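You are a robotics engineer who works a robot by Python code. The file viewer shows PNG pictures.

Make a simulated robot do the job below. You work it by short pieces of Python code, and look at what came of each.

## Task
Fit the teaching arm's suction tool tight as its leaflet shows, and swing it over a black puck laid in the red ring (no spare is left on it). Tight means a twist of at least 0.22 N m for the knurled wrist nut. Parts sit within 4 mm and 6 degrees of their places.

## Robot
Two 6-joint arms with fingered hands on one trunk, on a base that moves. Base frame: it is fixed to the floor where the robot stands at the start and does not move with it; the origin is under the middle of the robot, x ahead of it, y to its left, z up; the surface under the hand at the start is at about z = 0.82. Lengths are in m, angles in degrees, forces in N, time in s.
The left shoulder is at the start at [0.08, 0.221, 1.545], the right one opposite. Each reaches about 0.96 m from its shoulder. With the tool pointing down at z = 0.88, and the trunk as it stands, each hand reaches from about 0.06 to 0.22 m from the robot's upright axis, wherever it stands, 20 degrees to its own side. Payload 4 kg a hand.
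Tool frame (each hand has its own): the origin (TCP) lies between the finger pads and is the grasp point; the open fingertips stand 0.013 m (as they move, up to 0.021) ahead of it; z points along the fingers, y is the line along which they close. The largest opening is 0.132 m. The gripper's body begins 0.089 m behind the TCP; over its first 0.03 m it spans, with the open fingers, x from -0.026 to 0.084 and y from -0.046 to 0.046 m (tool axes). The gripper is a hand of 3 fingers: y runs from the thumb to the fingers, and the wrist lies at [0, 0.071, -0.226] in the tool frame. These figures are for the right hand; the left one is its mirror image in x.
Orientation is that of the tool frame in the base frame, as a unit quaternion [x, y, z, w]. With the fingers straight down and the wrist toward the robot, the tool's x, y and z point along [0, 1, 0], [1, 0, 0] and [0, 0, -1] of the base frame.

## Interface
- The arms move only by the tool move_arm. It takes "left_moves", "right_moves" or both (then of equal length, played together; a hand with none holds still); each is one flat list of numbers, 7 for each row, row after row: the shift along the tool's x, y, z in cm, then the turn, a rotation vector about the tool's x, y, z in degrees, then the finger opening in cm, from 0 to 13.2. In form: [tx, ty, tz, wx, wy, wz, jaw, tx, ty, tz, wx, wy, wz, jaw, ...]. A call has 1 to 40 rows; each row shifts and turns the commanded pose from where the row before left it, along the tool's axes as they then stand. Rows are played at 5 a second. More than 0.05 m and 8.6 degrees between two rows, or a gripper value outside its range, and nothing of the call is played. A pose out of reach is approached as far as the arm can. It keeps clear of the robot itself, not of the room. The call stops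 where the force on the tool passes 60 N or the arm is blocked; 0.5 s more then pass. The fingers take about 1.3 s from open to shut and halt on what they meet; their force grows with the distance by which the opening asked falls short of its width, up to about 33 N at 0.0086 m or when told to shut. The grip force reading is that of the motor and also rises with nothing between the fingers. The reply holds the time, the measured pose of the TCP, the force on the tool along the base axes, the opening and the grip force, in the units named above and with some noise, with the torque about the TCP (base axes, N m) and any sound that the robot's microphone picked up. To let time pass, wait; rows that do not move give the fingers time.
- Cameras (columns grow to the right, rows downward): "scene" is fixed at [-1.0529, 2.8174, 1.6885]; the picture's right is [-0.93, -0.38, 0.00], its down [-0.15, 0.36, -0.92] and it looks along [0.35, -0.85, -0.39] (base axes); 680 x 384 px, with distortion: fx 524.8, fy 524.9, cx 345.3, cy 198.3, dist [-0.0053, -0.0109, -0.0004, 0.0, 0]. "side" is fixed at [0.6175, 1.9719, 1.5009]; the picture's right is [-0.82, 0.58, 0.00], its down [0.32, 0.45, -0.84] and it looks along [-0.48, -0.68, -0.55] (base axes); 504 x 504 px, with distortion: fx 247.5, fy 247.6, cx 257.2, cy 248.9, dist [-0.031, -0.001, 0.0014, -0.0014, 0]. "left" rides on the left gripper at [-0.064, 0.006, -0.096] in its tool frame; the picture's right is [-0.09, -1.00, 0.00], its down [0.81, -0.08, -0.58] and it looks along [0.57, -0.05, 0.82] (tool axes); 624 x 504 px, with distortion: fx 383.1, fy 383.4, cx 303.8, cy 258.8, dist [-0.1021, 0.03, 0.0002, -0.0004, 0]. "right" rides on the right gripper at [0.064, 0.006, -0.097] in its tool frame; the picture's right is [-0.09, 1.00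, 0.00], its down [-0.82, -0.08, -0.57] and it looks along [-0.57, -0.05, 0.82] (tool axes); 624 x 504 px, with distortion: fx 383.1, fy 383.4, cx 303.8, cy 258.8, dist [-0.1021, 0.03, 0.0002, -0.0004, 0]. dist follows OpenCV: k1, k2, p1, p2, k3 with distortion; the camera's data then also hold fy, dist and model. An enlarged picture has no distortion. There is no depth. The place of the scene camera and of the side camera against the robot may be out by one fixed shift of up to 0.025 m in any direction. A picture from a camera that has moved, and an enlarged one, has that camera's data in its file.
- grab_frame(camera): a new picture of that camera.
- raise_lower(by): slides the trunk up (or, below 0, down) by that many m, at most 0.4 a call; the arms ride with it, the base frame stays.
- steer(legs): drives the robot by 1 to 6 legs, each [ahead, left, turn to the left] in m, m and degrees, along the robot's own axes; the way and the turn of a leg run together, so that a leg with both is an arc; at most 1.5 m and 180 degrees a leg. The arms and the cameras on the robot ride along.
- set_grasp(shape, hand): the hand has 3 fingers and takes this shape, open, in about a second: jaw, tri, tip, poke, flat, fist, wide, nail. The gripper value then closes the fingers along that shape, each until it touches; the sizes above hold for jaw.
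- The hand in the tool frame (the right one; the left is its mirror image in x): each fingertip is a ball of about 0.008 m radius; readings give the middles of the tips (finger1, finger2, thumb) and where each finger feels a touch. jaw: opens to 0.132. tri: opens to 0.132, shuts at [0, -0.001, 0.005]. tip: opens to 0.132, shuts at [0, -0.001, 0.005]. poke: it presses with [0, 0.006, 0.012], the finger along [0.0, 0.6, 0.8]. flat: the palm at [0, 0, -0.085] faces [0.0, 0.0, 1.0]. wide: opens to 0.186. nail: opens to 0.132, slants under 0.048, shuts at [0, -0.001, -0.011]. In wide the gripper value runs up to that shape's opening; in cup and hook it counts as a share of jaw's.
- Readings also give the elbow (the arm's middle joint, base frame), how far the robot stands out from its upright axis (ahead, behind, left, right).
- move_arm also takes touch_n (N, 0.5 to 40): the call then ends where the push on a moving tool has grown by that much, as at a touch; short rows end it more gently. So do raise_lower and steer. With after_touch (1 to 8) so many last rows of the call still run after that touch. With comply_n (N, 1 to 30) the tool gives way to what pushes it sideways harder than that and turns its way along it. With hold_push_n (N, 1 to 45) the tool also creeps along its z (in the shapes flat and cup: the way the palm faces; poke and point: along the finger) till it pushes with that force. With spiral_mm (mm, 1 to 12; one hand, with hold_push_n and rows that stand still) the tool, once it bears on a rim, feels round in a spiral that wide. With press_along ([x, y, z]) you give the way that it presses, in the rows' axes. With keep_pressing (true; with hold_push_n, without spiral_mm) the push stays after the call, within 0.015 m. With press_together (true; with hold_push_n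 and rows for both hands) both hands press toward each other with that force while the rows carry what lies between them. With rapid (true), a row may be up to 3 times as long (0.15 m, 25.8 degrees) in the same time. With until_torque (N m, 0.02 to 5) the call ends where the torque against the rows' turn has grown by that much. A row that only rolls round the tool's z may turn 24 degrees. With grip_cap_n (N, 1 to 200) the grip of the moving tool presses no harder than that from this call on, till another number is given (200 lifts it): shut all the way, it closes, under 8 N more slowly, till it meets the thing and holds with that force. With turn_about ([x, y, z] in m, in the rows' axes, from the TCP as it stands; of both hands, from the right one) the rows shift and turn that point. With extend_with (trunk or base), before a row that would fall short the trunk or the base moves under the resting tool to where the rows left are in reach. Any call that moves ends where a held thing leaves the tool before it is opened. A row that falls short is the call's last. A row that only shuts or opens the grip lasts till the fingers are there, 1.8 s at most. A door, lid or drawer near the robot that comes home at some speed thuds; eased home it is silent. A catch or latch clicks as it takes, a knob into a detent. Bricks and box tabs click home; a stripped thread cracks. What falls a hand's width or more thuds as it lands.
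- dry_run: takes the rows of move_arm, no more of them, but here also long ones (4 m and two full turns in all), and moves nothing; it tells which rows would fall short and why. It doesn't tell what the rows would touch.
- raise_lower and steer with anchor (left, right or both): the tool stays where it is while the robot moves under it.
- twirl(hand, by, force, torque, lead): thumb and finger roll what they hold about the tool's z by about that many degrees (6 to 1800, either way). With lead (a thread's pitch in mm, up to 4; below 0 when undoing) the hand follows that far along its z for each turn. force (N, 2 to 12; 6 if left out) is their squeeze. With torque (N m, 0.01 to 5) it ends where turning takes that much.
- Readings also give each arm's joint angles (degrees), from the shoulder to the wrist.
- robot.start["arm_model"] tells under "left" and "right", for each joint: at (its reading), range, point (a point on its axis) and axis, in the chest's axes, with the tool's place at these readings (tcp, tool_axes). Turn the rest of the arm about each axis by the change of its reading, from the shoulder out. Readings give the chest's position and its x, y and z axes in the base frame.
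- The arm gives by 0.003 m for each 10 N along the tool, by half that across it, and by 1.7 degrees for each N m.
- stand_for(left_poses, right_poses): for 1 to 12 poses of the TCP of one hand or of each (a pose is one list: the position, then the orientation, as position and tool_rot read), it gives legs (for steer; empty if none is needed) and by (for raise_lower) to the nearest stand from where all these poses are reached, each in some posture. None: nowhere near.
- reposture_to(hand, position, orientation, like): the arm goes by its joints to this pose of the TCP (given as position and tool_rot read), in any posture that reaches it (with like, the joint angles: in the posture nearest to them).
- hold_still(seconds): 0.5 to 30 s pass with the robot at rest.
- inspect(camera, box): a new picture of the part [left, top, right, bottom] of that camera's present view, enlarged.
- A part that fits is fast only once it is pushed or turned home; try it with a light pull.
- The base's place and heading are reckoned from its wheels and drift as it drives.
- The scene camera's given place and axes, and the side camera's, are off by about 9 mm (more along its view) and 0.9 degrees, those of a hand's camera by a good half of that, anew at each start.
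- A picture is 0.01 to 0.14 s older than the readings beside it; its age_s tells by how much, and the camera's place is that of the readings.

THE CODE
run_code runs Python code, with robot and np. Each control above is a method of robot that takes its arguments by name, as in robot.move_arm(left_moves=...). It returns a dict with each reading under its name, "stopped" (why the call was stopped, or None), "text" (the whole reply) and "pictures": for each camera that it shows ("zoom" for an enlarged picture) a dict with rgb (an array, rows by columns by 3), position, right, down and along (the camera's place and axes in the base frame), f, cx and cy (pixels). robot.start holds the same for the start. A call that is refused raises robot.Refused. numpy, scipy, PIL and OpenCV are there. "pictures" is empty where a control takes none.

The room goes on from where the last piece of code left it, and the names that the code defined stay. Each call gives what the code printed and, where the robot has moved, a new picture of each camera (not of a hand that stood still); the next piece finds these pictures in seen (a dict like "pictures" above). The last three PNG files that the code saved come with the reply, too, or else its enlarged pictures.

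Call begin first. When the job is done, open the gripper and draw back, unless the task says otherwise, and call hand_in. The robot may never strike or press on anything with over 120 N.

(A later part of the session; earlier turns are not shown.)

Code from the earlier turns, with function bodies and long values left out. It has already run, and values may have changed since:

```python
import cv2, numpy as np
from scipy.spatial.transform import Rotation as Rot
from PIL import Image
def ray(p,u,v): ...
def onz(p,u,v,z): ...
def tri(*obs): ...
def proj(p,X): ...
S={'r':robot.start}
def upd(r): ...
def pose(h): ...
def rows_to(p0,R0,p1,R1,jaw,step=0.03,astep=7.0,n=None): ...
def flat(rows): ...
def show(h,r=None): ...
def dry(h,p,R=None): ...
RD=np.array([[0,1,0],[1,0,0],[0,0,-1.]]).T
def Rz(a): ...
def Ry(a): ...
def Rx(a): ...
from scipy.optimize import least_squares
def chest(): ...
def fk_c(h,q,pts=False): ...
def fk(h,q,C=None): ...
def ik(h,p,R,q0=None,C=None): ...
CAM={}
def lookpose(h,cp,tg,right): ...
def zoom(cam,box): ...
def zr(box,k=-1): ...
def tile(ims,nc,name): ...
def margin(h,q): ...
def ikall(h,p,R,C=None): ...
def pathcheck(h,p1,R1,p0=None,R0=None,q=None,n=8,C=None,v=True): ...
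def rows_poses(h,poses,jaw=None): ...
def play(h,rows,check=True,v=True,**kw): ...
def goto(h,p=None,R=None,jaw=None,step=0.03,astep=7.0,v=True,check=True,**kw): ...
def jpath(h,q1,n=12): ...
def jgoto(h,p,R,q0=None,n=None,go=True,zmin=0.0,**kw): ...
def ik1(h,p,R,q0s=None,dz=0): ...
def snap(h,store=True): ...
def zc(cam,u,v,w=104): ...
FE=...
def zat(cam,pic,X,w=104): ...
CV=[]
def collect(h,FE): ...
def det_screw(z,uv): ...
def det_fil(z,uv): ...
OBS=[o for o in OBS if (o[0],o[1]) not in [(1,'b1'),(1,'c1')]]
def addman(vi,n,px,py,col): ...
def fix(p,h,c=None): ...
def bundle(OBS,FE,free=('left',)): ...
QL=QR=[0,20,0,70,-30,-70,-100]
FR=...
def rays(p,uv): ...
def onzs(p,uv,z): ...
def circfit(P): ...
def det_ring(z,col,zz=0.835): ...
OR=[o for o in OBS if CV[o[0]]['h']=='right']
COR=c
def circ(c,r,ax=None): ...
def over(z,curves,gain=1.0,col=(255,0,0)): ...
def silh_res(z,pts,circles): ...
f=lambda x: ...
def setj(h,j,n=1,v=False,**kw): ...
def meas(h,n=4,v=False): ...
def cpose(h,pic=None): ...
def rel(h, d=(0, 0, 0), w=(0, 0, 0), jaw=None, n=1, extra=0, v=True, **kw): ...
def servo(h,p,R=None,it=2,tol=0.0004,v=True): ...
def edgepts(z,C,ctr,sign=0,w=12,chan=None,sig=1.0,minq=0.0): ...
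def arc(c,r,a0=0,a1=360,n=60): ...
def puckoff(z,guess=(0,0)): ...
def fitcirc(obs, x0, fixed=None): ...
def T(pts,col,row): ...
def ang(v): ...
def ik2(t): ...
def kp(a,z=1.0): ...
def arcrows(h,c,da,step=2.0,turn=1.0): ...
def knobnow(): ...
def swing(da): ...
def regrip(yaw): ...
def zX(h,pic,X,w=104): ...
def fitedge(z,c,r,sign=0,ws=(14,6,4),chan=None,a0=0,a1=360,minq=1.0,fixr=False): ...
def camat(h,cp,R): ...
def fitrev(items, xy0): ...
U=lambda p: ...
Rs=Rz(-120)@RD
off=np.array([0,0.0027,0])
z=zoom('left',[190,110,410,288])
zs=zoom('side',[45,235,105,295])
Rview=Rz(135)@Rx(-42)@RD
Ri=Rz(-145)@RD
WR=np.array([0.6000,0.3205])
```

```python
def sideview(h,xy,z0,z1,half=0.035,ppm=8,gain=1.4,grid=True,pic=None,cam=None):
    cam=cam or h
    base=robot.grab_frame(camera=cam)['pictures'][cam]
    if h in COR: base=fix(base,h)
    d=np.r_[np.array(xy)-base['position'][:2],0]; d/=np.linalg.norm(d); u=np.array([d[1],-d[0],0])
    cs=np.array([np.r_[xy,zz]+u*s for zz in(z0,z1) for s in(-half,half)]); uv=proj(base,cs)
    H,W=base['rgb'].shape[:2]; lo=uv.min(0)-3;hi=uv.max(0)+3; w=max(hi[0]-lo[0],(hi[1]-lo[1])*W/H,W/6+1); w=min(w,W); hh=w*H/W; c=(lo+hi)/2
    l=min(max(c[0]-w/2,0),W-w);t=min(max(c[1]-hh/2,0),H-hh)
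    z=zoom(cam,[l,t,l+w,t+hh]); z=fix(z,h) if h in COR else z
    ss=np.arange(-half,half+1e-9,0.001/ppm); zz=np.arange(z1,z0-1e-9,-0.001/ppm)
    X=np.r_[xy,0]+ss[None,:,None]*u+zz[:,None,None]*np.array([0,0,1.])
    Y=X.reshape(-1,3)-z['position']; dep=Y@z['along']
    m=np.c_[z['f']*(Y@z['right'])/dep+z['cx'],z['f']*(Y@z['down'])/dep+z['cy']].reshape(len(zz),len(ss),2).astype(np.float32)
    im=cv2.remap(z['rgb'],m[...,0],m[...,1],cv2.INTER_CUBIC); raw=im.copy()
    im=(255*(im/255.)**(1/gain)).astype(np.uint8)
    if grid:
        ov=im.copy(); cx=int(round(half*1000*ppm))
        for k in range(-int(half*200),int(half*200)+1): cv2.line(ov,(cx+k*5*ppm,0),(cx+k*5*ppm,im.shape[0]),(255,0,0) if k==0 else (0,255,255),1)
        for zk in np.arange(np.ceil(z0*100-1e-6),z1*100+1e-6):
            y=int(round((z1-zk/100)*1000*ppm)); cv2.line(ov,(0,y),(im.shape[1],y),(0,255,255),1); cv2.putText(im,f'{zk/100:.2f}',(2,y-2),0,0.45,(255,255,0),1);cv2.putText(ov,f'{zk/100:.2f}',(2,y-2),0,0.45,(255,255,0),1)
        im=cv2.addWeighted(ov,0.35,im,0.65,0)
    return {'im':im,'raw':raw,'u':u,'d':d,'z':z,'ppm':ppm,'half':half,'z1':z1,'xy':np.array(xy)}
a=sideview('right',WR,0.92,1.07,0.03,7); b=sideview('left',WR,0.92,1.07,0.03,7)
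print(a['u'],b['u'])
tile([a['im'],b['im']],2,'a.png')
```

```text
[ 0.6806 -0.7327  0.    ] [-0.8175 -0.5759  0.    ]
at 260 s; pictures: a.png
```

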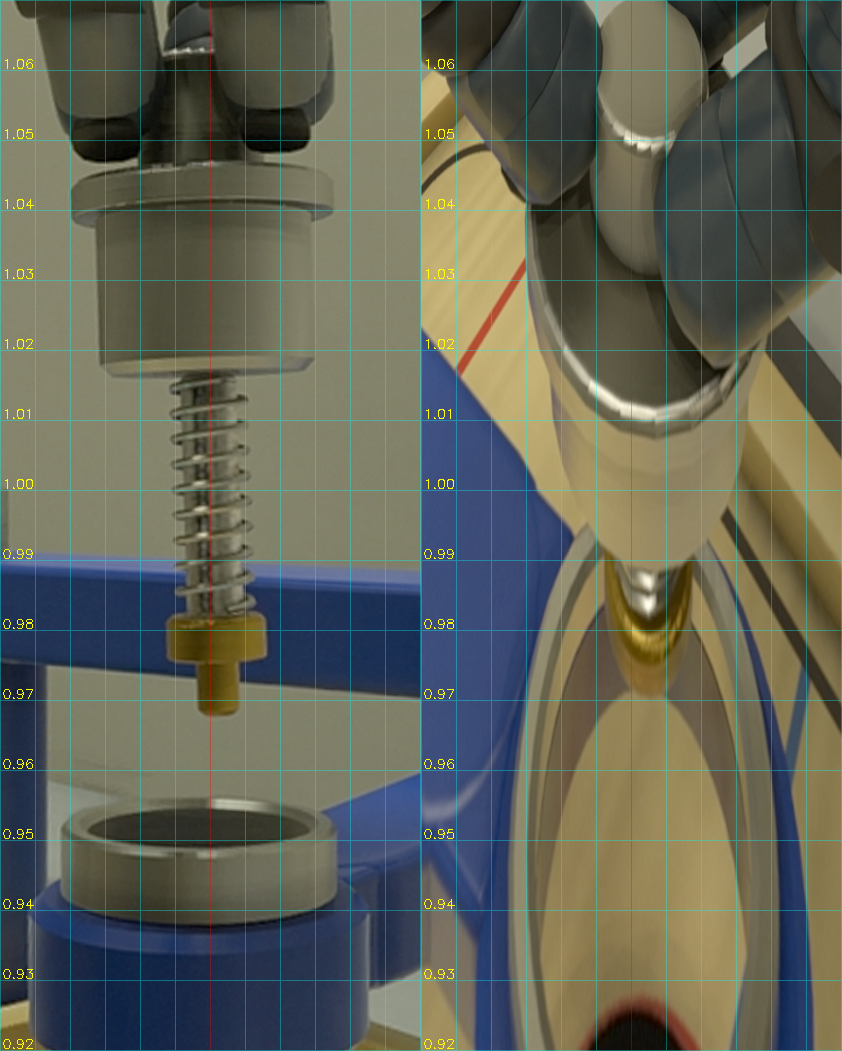

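```python
def fix2(p,h,c):
    q=fix(p,h,c[:6]); q['f']=p['f']*(1+c[6])
    if 'fy' in p: q['fy']=p['fy']*(1+c[6])
    return q
def bundle2(h,OB,FE):
    names=sorted({o[1] for o in OB}); vs=sorted({o[0] for o in OB}); k=7+6*len(vs)
    def f(x):
        X=dict(zip(names,x[k:].reshape(-1,3))); r=[]; dv=x[7:k].reshape(-1,6)
        for vi,n,uv in OB:
            c=x[:7].copy(); c[:6]+=dv[vs.index(vi)]; z=fix2(CV[vi]['z'][n],h,c); r+=list((proj(z,X[n])[0]-uv)/1.0)
        r+=list(x[:3]/0.005)+list(x[3:6]/0.01)+[x[6]/0.02]+list((dv/np.array([.0008]*3+[.001]*3)).ravel())
        return np.array(r)
    x0=np.r_[COR[h],0,np.zeros(6*len(vs)),np.concatenate([FE[n] for n in names])]
    s=least_squares(f,x0,x_scale=0.001,loss='soft_l1',f_scale=1.5); sd=np.sqrt(np.diag(np.linalg.inv(s.jac.T@s.jac)))
    print(h,'t',s.x[:3]*1000,'sd',sd[:3]*1000,'rot',np.degrees(s.x[3:6]),'sd',np.degrees(sd[3:6]),'f',s.x[6],sd[6],'rms',np.sqrt(np.mean(s.fun[:2*len(OB)]**2)))
    print((s.x[7:k].reshape(-1,6)*[1000,1000,1000,57,57,57]).round(2))
    for n,X in zip(names,s.x[k:].reshape(-1,3)): print(n,X)
    return s.x[:7]
FA={**FE,**FR}
cl=bundle2('left',[o for o in OBS if CV[o[0]]['h']=='left'],FA)
cr=bundle2('right',OR,FA)
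```

```text
left t [ 2.1709 -5.4645  4.1065] sd [1.327  1.4571 2.6211] rot [ 0.065   0.0198 -0.3988] sd [0.1219 0.158  0.21  ] f 0.004721333469693555 0.00437206432869101 rms 0.3911519809012641
[[-0.44 -0.27  0.01 -0.   -0.05  0.04]
 [ 0.02  0.59 -0.11 -0.04 -0.    0.  ]
 [ 0.18 -0.3  -0.05  0.04  0.03 -0.03]
 [-0.3  -0.15  0.08  0.    0.01 -0.02]
 [ 0.63  0.07  0.16  0.    0.01  0.  ]]
a1 [0.707  0.9815 0.8248]
a2 [0.7133 1.0408 0.8246]
b1 [0.7649 0.8718 0.825 ]
b2 [0.772  0.9391 0.825 ]
c1 [0.866  0.6781 0.8214]
c2 [0.8694 0.7326 0.8239]
cup [0.5958 0.7958 0.8367]
fil [0.71   1.011  0.8674]
right t [-1.2373  3.6705  2.332 ] sd [1.3021 1.43   3.0712] rot [-0.0543  0.0176 -0.1555] sd [0.1173 0.1561 0.2055] f 0.0005866259768780356 0.004199021158728602 rms 0.523891282841937
[[-0.07 -0.51 -0.33  0.03 -0.03  0.05]
 [-0.13  0.17  0.4   0.01  0.02 -0.  ]
 [ 0.45 -0.07  1.08 -0.01  0.02 -0.02]
 [ 0.03 -0.04 -0.58 -0.02  0.03 -0.03]
 [-0.07  0.9   0.42 -0.02 -0.01  0.02]
 [-0.22 -0.24 -0.82 -0.   -0.02 -0.01]]
blue [0.6147 0.4626 0.8376]
j1 [0.7074 0.3409 0.8379]
j2 [0.7142 0.4011 0.8378]
lc [0.8228 0.3306 0.8332]
red [0.5989 0.3225 0.8376]
s1 [0.5182 0.2261 0.834 ]
s3 [0.7663 0.1983 0.8343]
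at 260 s; pictures: none, as the robot has not moved
```

```python
meas('left',6); print(S['tips'])
raw=zoom('left',[225,215,335,304]); p,R=cpose('left',raw)
Image.fromarray((255*(raw['rgb']/255.)**0.7).astype(np.uint8)).save('b.png')
for cc in (COR['left'],cl[:6]):
    z=fix(raw,'left',cc); c0=onz(z,312,270,p[2]+0.001)
    a=fitedge(z,c0,0.008,0,(25,10,4),a0=-160,a1=60); print(a,R.T@(a[0]-p))
Image.fromarray(over(z,[circ(a[0],a[1])],1.3)).save('a.png')
```

```text
[[-0.0118  0.0109  0.0051]
 [ 0.0122  0.0109  0.0039]
 [-0.0005 -0.0109  0.0041]]
(array([0.5983, 0.319 , 1.0612]), np.float64(0.00793287993163101), 0.019, 84) [-0.0002  0.0023 -0.001 ]
(array([0.5962, 0.3182, 1.0612]), np.float64(0.00819334067282676), 0.015, 84) [-0.0007  0.0045 -0.001 ]
at 263 s; pictures: scene, side, b.png, a.png
```

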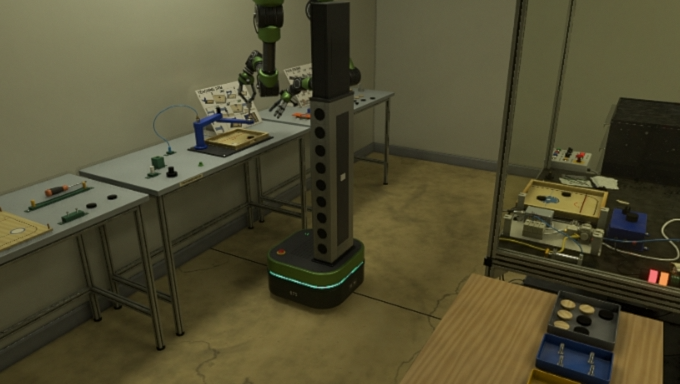

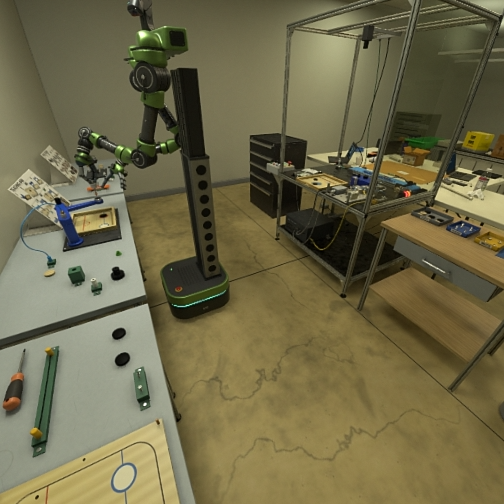

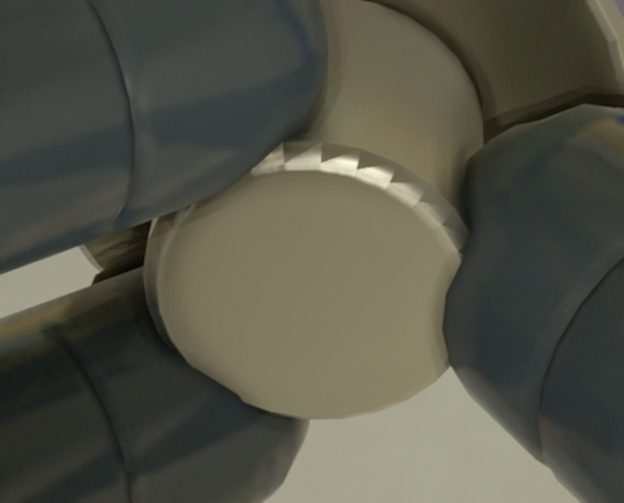

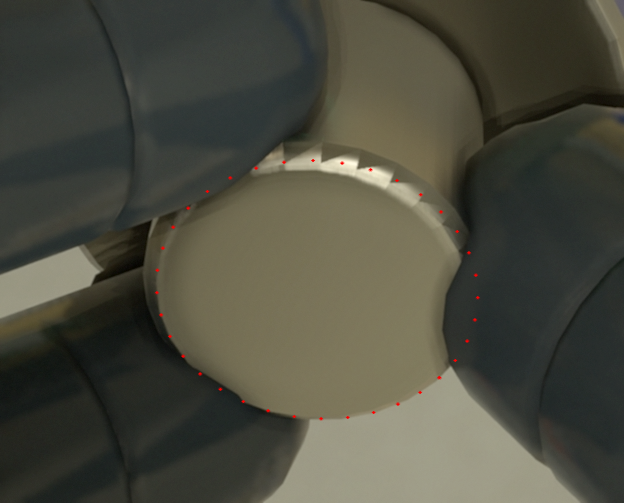

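```python
COR['left']=(COR['left']+cl[:6])/2; COR['right']=(COR['right']+cr[:6])/2
def turnabout(h,c,w,d=(0,0,0),n=2,**kw):
    p,R=pose(h); A=Rot.from_rotvec(np.radians(w)).as_matrix(); c=np.array(c,float)
    return rel(h,c+A@(p-c)-p+np.array(d),w,n=n,extra=2,**kw)
turnabout('left',np.r_[WR,1.02],[1.13,1.73,0],d=[0,0,0])
meas('left',1)
a0=sideview('right',WR,0.93,1.07,0.03,7)
rel('left',[0,0,-0.060],n=8,extra=1,touch_n=3); meas('left',2)
a=sideview('right',WR,0.89,1.01,0.03,8); b=sideview('left',WR,0.89,1.01,0.03,8)
tile([a0['im'],a['im'],b['im']],3,'a.png')
```

```text
left t 263.5 pos [0.604, 0.3223, 1.0616] rot [0.887, -0.462, -0.017, 0.003] F [-0.5, -0.6, -0.2] T [0.04, -0.01, 0.03] open 0.0076 grip 19.9 J [-42.9, 16.9, 0.0, 94.9, -40.2, -104.5, -109.4] stopped None
left t 266.9 pos [0.6055, 0.3214, 1.0029] rot [0.887, -0.462, -0.017, 0.003] F [0.2, 0.4, -1.1] T [-0.02, -0.01, 0.0] open 0.0074 grip 19.7 J [-42.8, 15.2, 0.0, 87.2, -39.1, -97.2, -103.4] stopped None
at 268 s; pictures: scene, left, side, a.png
```

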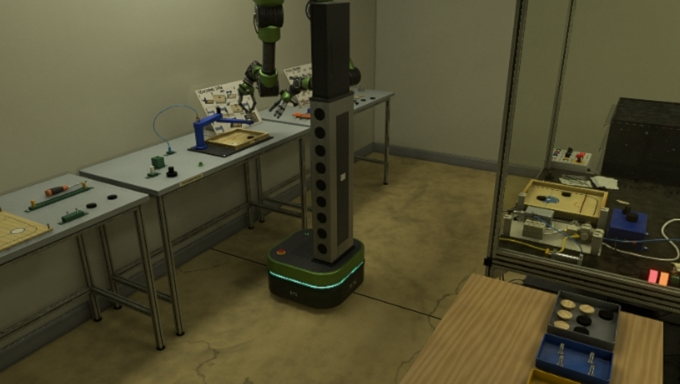

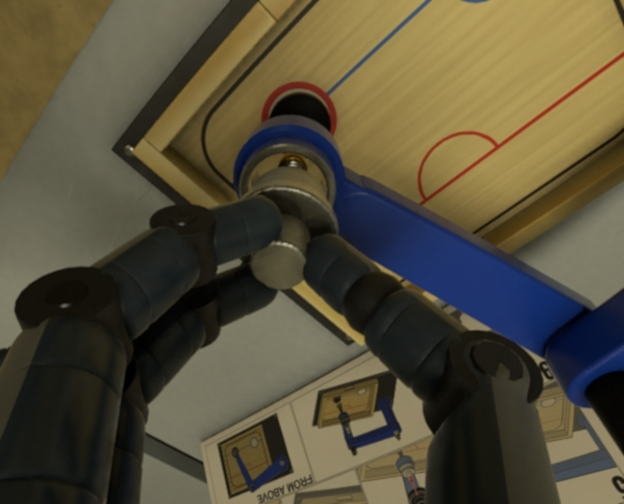

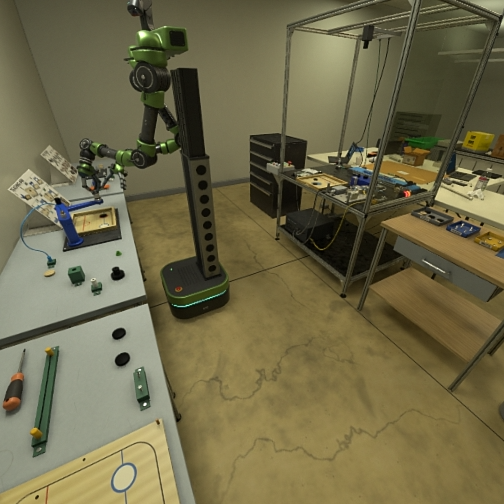

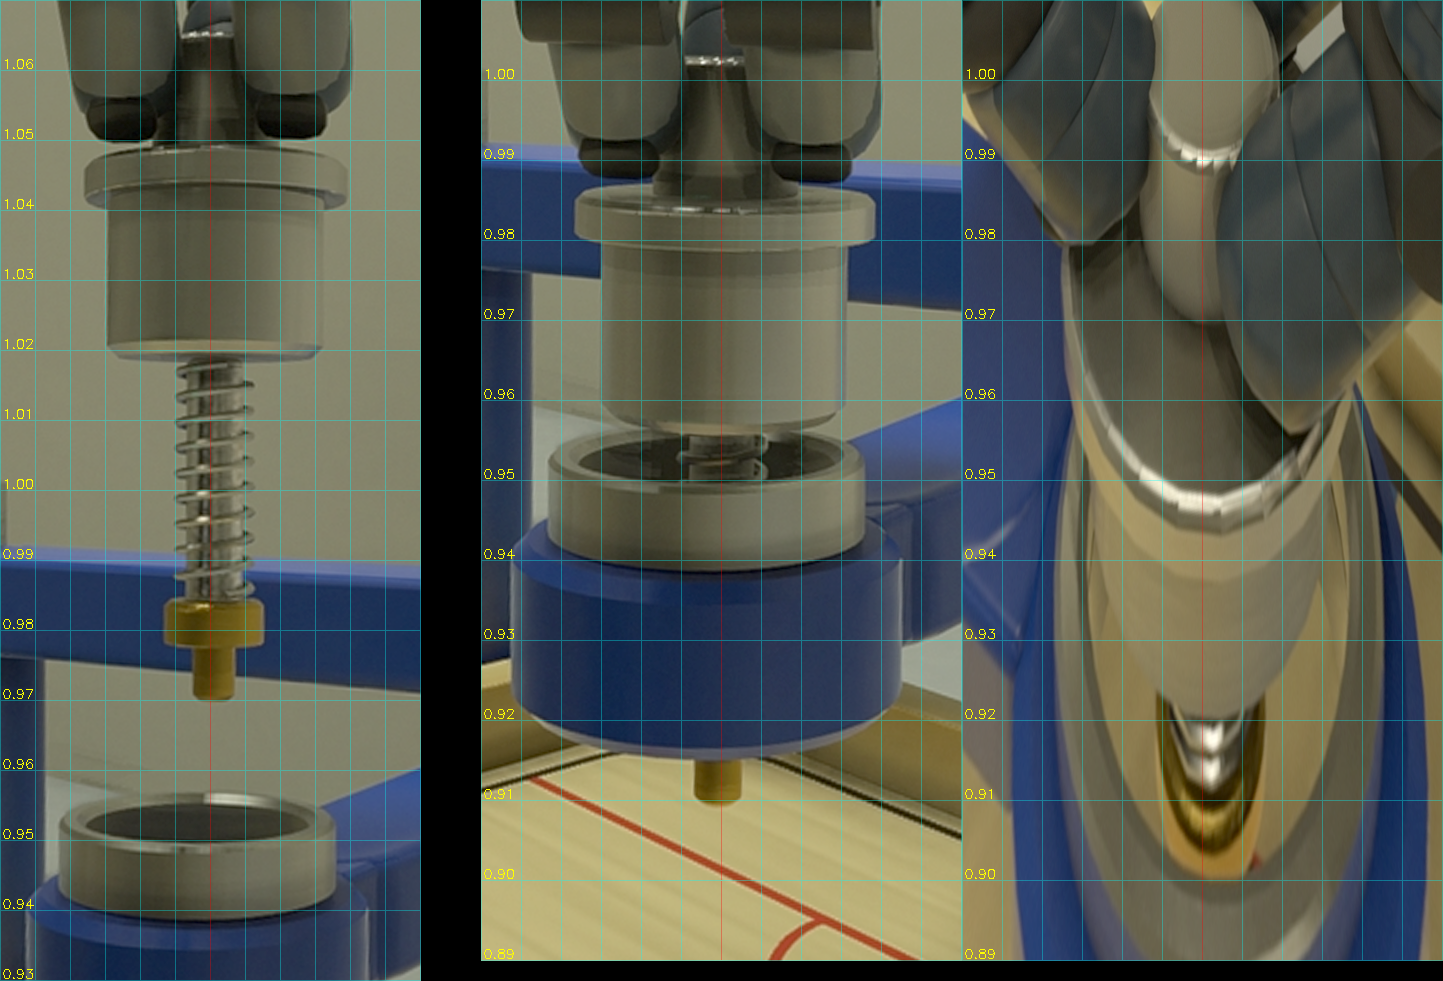

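```python
def solve2(u1,e1,u2,e2): return np.r_[np.linalg.solve(np.array([u1[:2],u2[:2]]),-np.array([e1,e2])/1000),0]
d=solve2(a['u'],2.2,b['u'],-0.9); print(d)
turnabout('left',np.r_[WR,0.96],[-0.3,-0.3,0],d=d+[0,0,-0.002]); meas('left',1)
a=sideview('right',WR,0.90,0.99,0.03,9); b=sideview('left',WR,0.89,0.99,0.03,9)
tile([a['im'],b['im']],2,'a.png')
```

```text
[-0.0019  0.0013  0.    ]
left t 268.7 pos [0.6013, 0.3243, 1.0002] rot [0.887, -0.462, -0.017, 0.004] F [0.4, -0.3, -0.4] T [-0.01, 0.0, 0.02] open 0.0074 grip 20.3 J [-43.0, 14.6, 0.0, 87.7, -39.1, -97.1, -103.2] stopped None
at 269 s; pictures: scene, left, side, a.png
```

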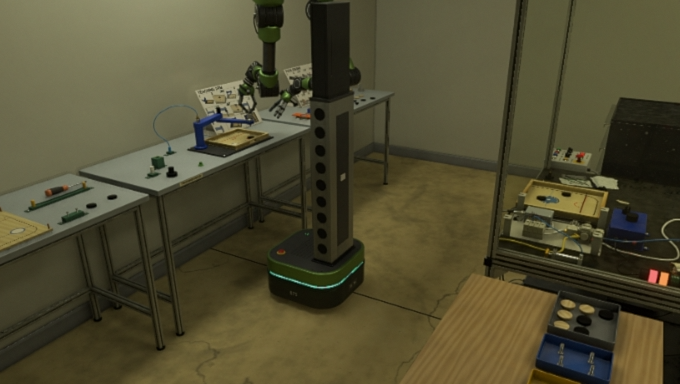

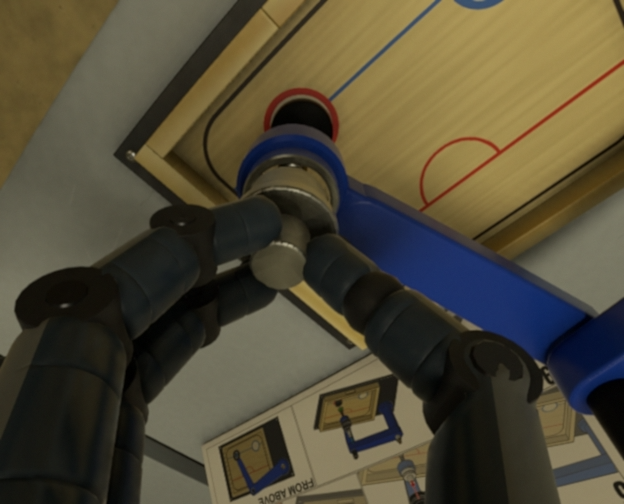

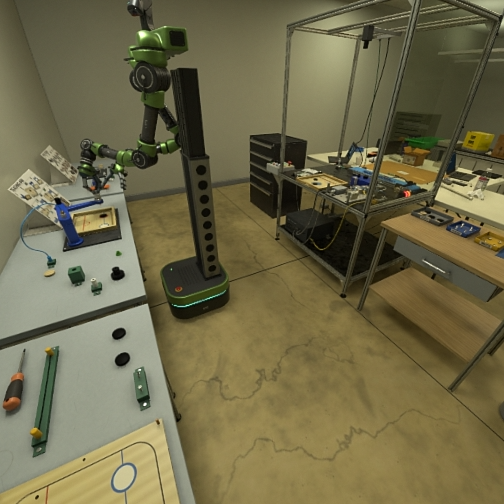

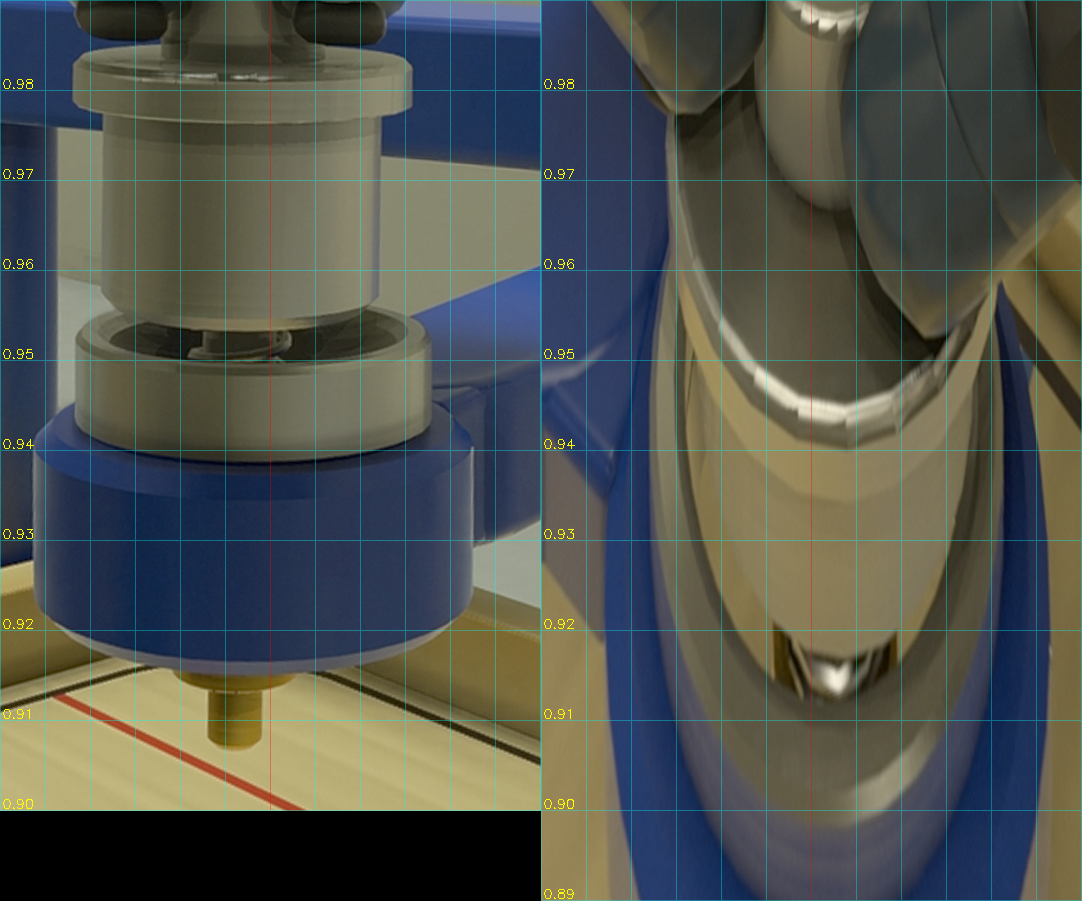

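```python
d=solve2(a['u'],-1.2,b['u'],0.6); print(d)
p0=cpose('left')[0]
rel('left',d,n=1,extra=2); meas('left',1); print((cpose('left')[0]-p0)*1000)
a=sideview('right',WR,0.90,0.99,0.03,9); b=sideview('left',WR,0.89,0.99,0.03,9)
tile([a['im'],b['im']],2,'a.png')
```

```text
[ 0.0011 -0.0006  0.    ]
left t 269.9 pos [0.6039, 0.3233, 1.001] rot [0.887, -0.462, -0.019, 0.003] F [-0.5, 1.3, -0.2] T [-0.04, 0.01, 0.0] open 0.0074 grip 20.5 J [-42.8, 14.9, 0.0, 87.4, -39.1, -97.0, -103.3] stopped None
[ 1.2595  0.3005 -0.6476]
at 270 s; pictures: scene, side, a.png
```

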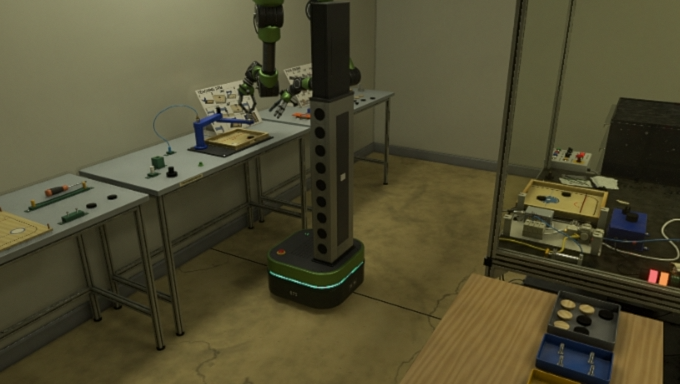

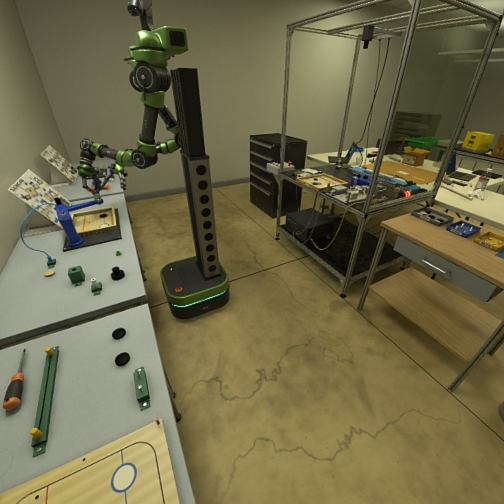

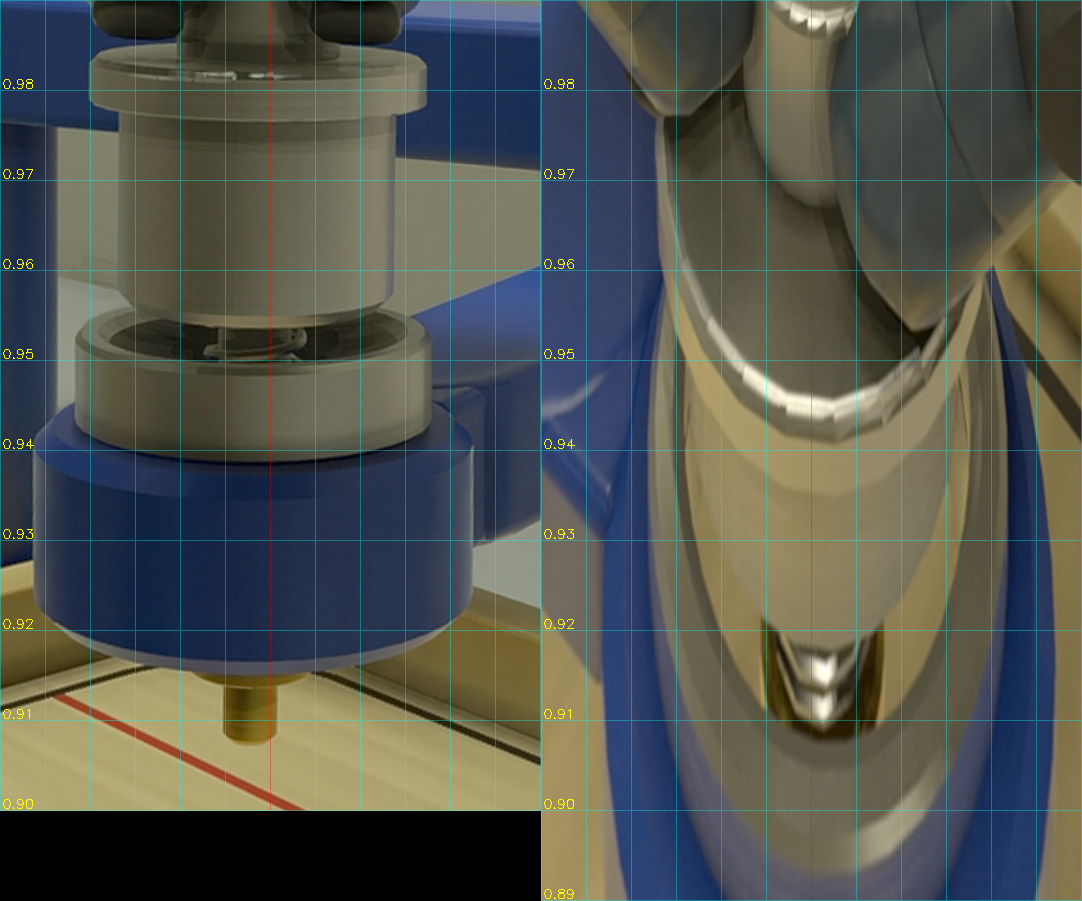

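```python
r=rel('left',[0,0,-0.030],n=20,touch_n=6); meas('left',2); print(S['F'],S['T'])
a=sideview('right',WR,0.87,0.99,0.03,8)
Image.fromarray(a['im']).save('a.png')
```

```text
left t 275.0 pos [0.6037, 0.3218, 0.9759] rot [0.886, -0.463, -0.017, 0.004] F [-0.9, 0.8, -0.4] T [-0.02, 0.05, -0.01] open 0.0074 grip 19.9 J [-42.8, 14.6, 0.0, 83.6, -38.8, -93.8, -100.8] stopped stopped in row 20 (left hand): the force on the tool changed by as much as was asked; the commanded pose now lies on the row's line, as far along as the tool got
[0.5  0.25 1.95] [-0.02   0.005 -0.01 ]
at 276 s; pictures: scene, left, side, a.png
```

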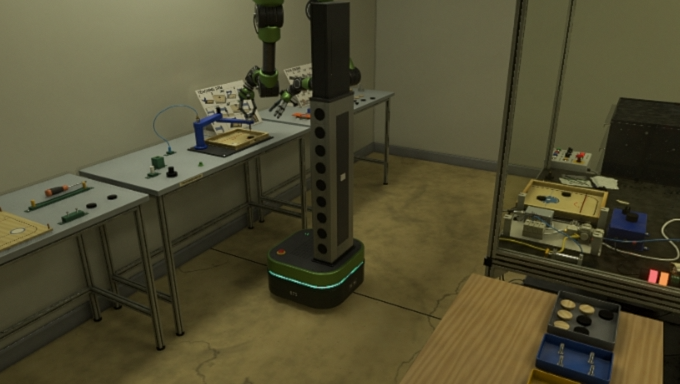

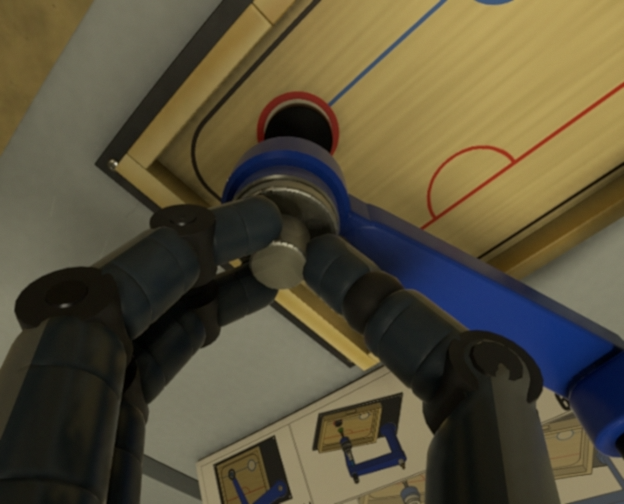

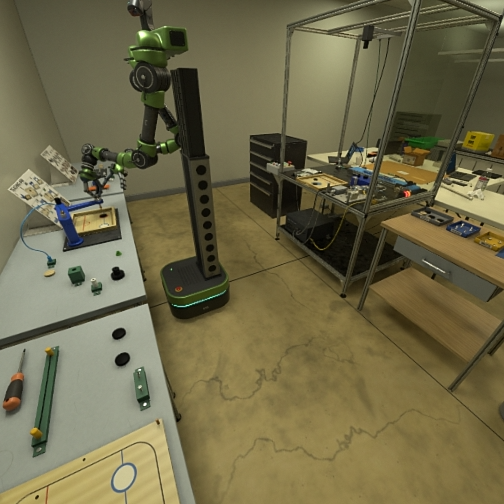

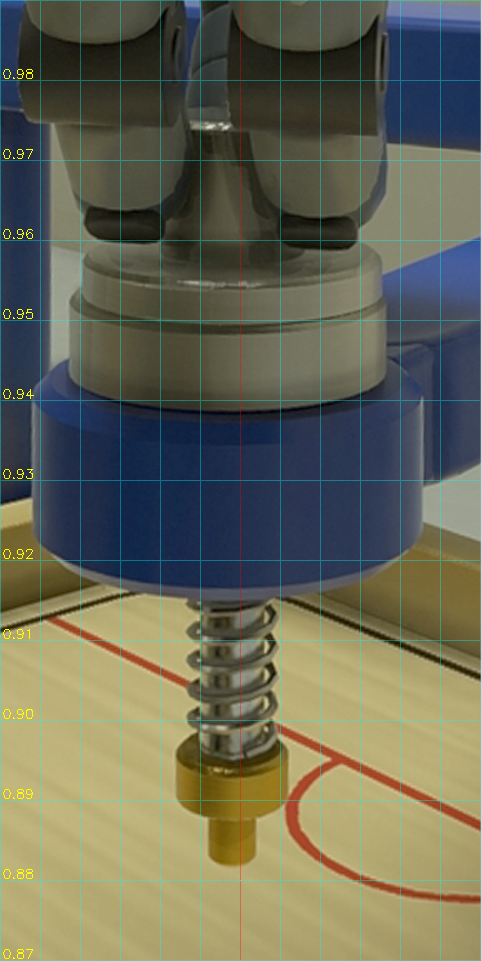

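```python
setj('left',3.5); rel('left',[0,0,0.05],n=5)
a=sideview('right',WR,0.87,0.99,0.03,8)
jgoto('left',[0.58,0.62,1.04],Rz(-130)@RD,zmin=1.0)
setj('left',13.2)
jgoto('left',[0.56,0.95,0.93],Rz(-95)@Rx(22)@RD,zmin=0.92)
meas('left',1); N1=fix(snap('left'),'left'); Zn1=zX('left',N1,[0.622,0.968,0.84],190)
jgoto('left',[0.60,0.985,0.93],Rz(-125)@RD,zmin=0.92)
meas('left',1); N2=fix(snap('left'),'left'); Zn2=zX('left',N2,[0.622,0.968,0.84],190)
G=lambda z,g=0.55:(255*(z['rgb']/255.)**g).astype(np.uint8)
Image.fromarray(a['im']).save('b.png'); tile([G(Zn1),G(Zn2)],2,'a.png')
```

```text
left t 279.0 pos [0.6025, 0.3241, 1.0261] rot [0.887, -0.461, -0.016, 0.003] F [0.0, -0.2, 0.5] T [0.04, -0.03, -0.01] open 0.0359 grip 0.0 J [-42.9, 15.4, 0.0, 91.0, -39.5, -100.2, -105.8] stopped None
q [  -7.5   -9.5    0.   122.   -35.1  -91.9 -124. ] path min [0.58   0.3876 1.0227] max [0.622 0.62  1.04 ]
left t 282.1 pos [0.5813, 0.6188, 1.0399] rot [0.94, -0.341, 0.003, 0.0] F [-0.7, -0.1, 0.4] T [0.01, 0.03, -0.01] open 0.0359 grip 0.0 J [-8.2, -9.8, 0.0, 122.4, -35.5, -92.1, -123.2] stopped None
q [  52.9   -6.2    0.    97.3  -13.6  -48.2 -128.5] path min [0.56  0.647 0.93 ] max [0.6157 0.95   1.0272]
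left t 286.2 pos [0.5584, 0.9495, 0.9296] rot [0.981, -0.044, 0.19, 0.008] F [-0.6, 0.3, -0.1] T [0.02, 0.01, 0.03] open 0.131 grip 0.1 J [53.2, -7.0, 0.0, 98.6, -13.2, -48.4, -129.2] stopped None
q [  47.9    7.9    0.    84.3  -10.7  -53.5 -163.3] path min [0.5659 0.9554 0.9241] max [0.6   0.985 0.93 ]
left t 288.9 pos [0.5981, 0.986, 0.9308] rot [0.954, -0.3, 0.0, -0.002] F [0.4, 0.0, 0.0] T [-0.01, -0.01, 0.0] open 0.131 grip 0.0 J [48.1, 6.9, 0.0, 86.1, -10.7, -53.9, -163.6] stopped None
at 289 s; pictures: scene, left, side, b.png, a.png
```

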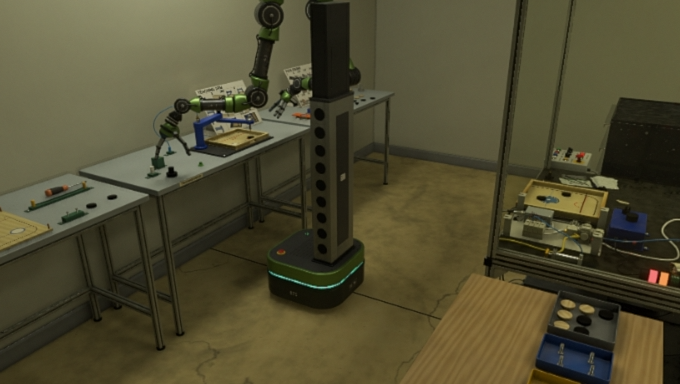

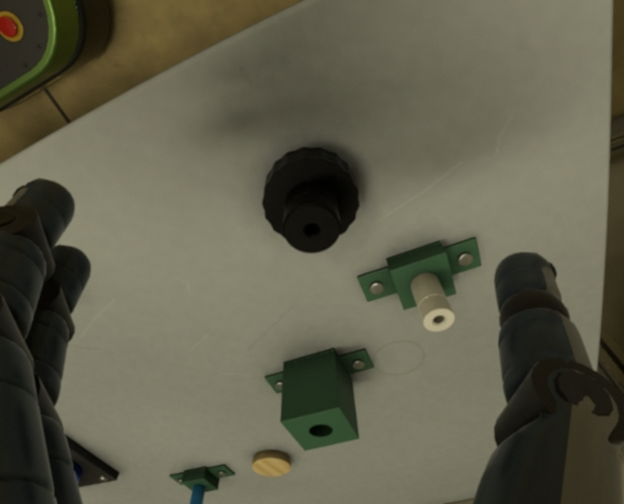

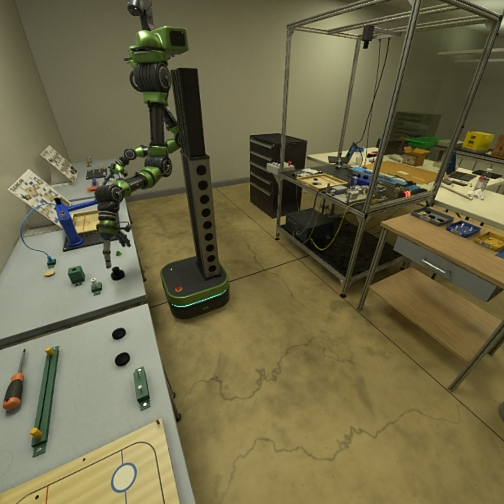

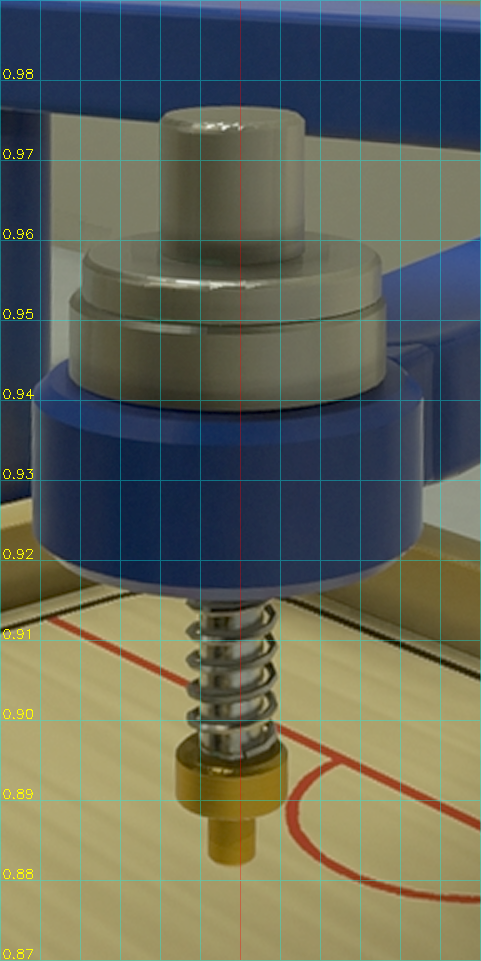

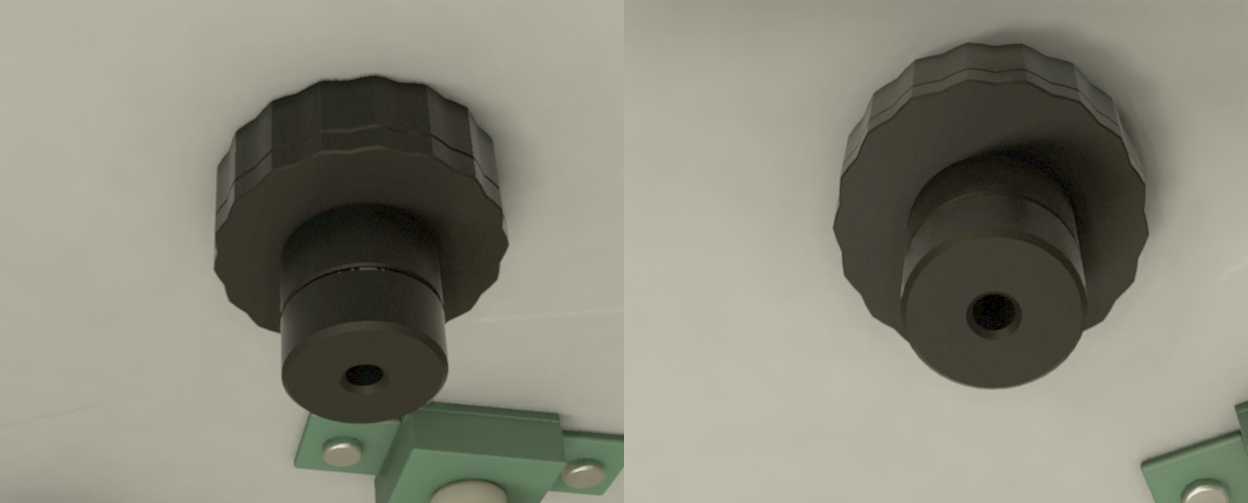

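```python
nt=fitrev({'boss top':(0.858,0.013,[(Zn1,[(282,372),(448,372),(365,322),(365,422)]),(Zn2,U([(901,308),(1087,308),(994,226),(994,388)]))]),
'bore':(0.858,0.004,[(Zn1,[(341,377),(389,377),(365,363),(365,393)]),(Zn2,U([(966,315),(1022,315),(994,292),(994,340)]))]),
'boss base':(0.836,0.013,[(Zn1,[(360,203)]),(Zn2,U([(992,153)]))],1),
'knurl top':(0.836,0.026,[(Zn1,[(215,266),(508,241),(378,145),(321,152),(433,151),(230,301)]),(Zn2,U([(833,228),(1149,230),(968,80),(1025,81),(1145,185)]))]),
'knurl bot':(0.82,0.026,[(Zn1,[(375,75),(321,80),(425,85)]),(Zn2,U([(967,43),(1022,44)]))],1)},[0.622,0.968])
```

```text
xy [0.6235 0.9772] rms 0.17
   boss top [0.8643 0.0134]
   bore [0.8651 0.004 ]
   boss base [0.8384 0.0131]
   knurl top [0.8384 0.0255]
   knurl bot [0.8219 0.0257]
at 289 s; pictures: none, as the robot has not moved
```

```python
NT=nt[:2].copy(); Rn=Rz(-110)@RD; offn=np.array([0,0.0011,0])
goto('left',np.r_[NT,0.90]-Rn@offn,Rn,jaw=7.2,step=0.015)
goto('left',np.r_[NT,0.865]-Rn@offn,Rn,step=0.012)
meas('left',2); raw=zoom('left',[180,120,420,314]); z=fix(raw,'left'); p,R=cpose('left',raw); print(p)
a=fitedge(z,np.r_[NT,0.8648],0.004,0,(14,6,3),lambda im:np.log(im.mean(2)+5)*50,minq=0.5); print(a,'tool',R.T@(a[0]-p))
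Image.fromarray(over(z,[circ(a[0],a[1]),circ(np.r_[a[0][:2],0.8640],0.0133),circ(np.r_[a[0][:2],0.8384],0.0257)],2.0)).save('a.png')
```

```text
left t 290.6 pos [0.6258, 0.9763, 0.9004] rot [0.985, -0.174, -0.001, 0.001] F [0.2, -0.4, -0.3] T [-0.01, -0.02, 0.01] open 0.077 grip 0.0 J [43.0, 11.2, 0.0, 75.4, -25.7, -54.5, -137.9] stopped None
left t 291.8 pos [0.623, 0.978, 0.8635] rot [0.985, -0.174, -0.002, 0.001] F [-0.2, 0.6, -0.1] T [0.04, 0.0, 0.0] open 0.0716 grip 0.0 J [43.3, 12.7, 0.0, 67.4, -27.9, -48.4, -134.5] stopped None
[0.6217 0.9774 0.8636]
(array([0.6236, 0.9772, 0.8648]), np.float64(0.003862276405594115), 0.079, 117) tool [ 0.0019 -0.0004 -0.0012]
at 293 s; pictures: scene, left, side, a.png
```

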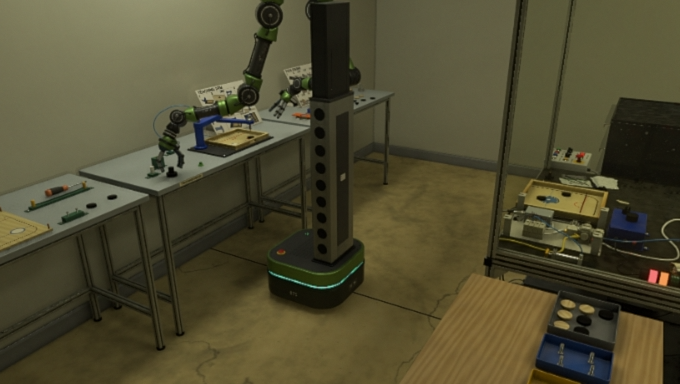

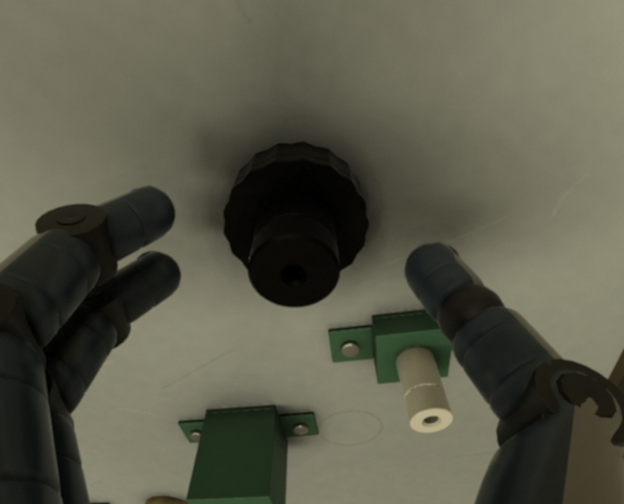

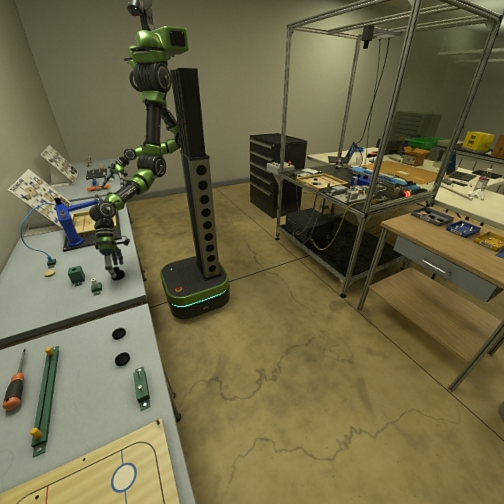

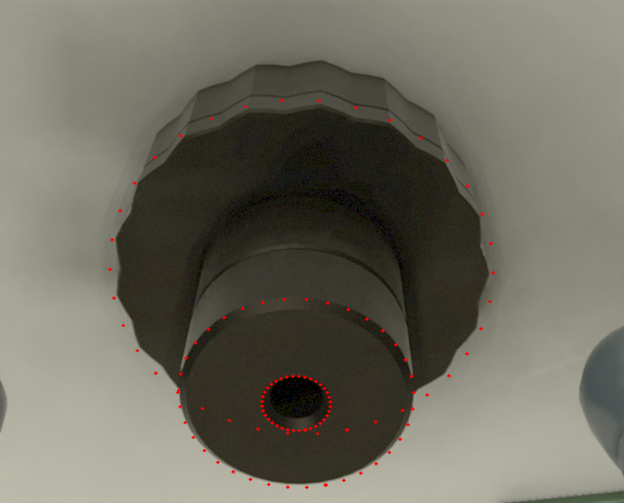

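```python
t=R.T@(a[0]-p); d=R@np.r_[t[:2]-offn[:2],0]
rel('left',d+[0,0,-0.008],n=2)
rel('left',[0,0,0.8365-p[2]+0.008],n=7,extra=1,touch_n=4)
setj('left',3.6,v=True,grip_cap_n=18); meas('left',2); print(S['F'],S['tips'],cpose('left')[0])
rel('left',[0,0,0.03],n=5); 
goto('left',[0.61,0.95,0.96],Rn,step=0.02)
jgoto('left',[0.58,0.65,1.02],Rz(-120)@RD,zmin=0.95)
Rn2=Rz(-125)@RD
jgoto('left',np.r_[WR+[0.0005,0.0005],1.008]-Rn2@offn,Rn2,zmin=1.0)
meas('left',2); print(S['tips'])
a=sideview('right',WR,0.92,1.05,0.04,7); b=sideview('left',WR,0.88,1.01,0.04,7)
tile([a['im'],b['im']],2,'a.png')
```

```text
left t 293.6 pos [0.6253, 0.9804, 0.8556] rot [0.985, -0.175, -0.002, 0.001] F [-0.5, -0.7, -0.3] T [0.04, -0.01, -0.01] open 0.0716 grip 0.1 J [43.3, 13.7, 0.0, 64.4, -28.7, -46.7, -133.2] stopped None
left t 295.4 pos [0.6255, 0.9812, 0.8377] rot [0.985, -0.175, -0.002, 0.001] F [0.1, -1.1, 0.1] T [0.01, -0.01, 0.01] open 0.0716 grip 0.0 J [43.4, 15.1, 0.0, 59.2, -30.5, -43.4, -130.7] stopped None
left 3.6 open 0.0453 grip 17.9 [[-0.012, 0.0313, 0.0055], [0.0123, 0.0315, 0.005], [-0.0001, -0.0302, 0.003]] F [0.5, 0.1, 0.2] {'left_touch': [[-0.0096, 0.0262, 0.0052], [0.0113, 0.0262, 0.0054], [-0.0001, -0.0237, 0.0033]]} None
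[ 0.4  -0.05 -0.35] [[-0.012   0.0313  0.0055]
 [ 0.0123  0.0315  0.005 ]
 [-0.0001 -0.0302  0.003 ]] [0.6256 0.9808 0.8366]
left t 299.1 pos [0.6256, 0.982, 0.8672] rot [0.985, -0.175, -0.001, 0.0] F [-0.4, 0.0, 1.0] T [-0.02, -0.04, 0.01] open 0.0453 grip 18.3 J [43.4, 13.1, 0.0, 67.3, -27.7, -48.6, -134.7] stopped None
left t 300.8 pos [0.6108, 0.9493, 0.9591] rot [0.985, -0.175, -0.001, 0.0] F [0.2, 0.7, 0.2] T [0.02, -0.03, 0.0] open 0.0453 grip 17.9 J [41.2, 6.0, 0.0, 92.0, -24.0, -65.4, -141.5] stopped None
q [  -3.3   -9.4    0.   118.4  -37.   -92.2 -117.6] path min [0.58   0.65   0.9656] max [0.628  0.9001 1.02  ]
left t 304.4 pos [0.5801, 0.6476, 1.021] rot [0.967, -0.256, 0.003, 0.001] F [0.5, 0.6, -0.6] T [0.03, 0.01, 0.01] open 0.0451 grip 18.4 J [-3.7, -9.8, 0.0, 119.3, -37.2, -92.6, -117.0] stopped None
q [ -43.    18.2    0.    83.4  -40.8 -108.1  -86.8] path min [0.6011 0.3219 1.001 ] max [0.6256 0.6002 1.0117]
left t 308.0 pos [0.6035, 0.3237, 1.0071] rot [0.954, -0.301, 0.0, 0.0] F [0.3, 0.2, -0.7] T [0.01, 0.01, 0.03] open 0.0453 grip 17.9 J [-43.1, 17.7, 0.0, 84.3, -41.0, -108.4, -86.8] stopped None
[[-0.0118  0.0289  0.0057]
 [ 0.0108  0.0297  0.0044]
 [-0.0006 -0.0308  0.0037]]
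at 309 s; pictures: scene, left, side, a.png
```

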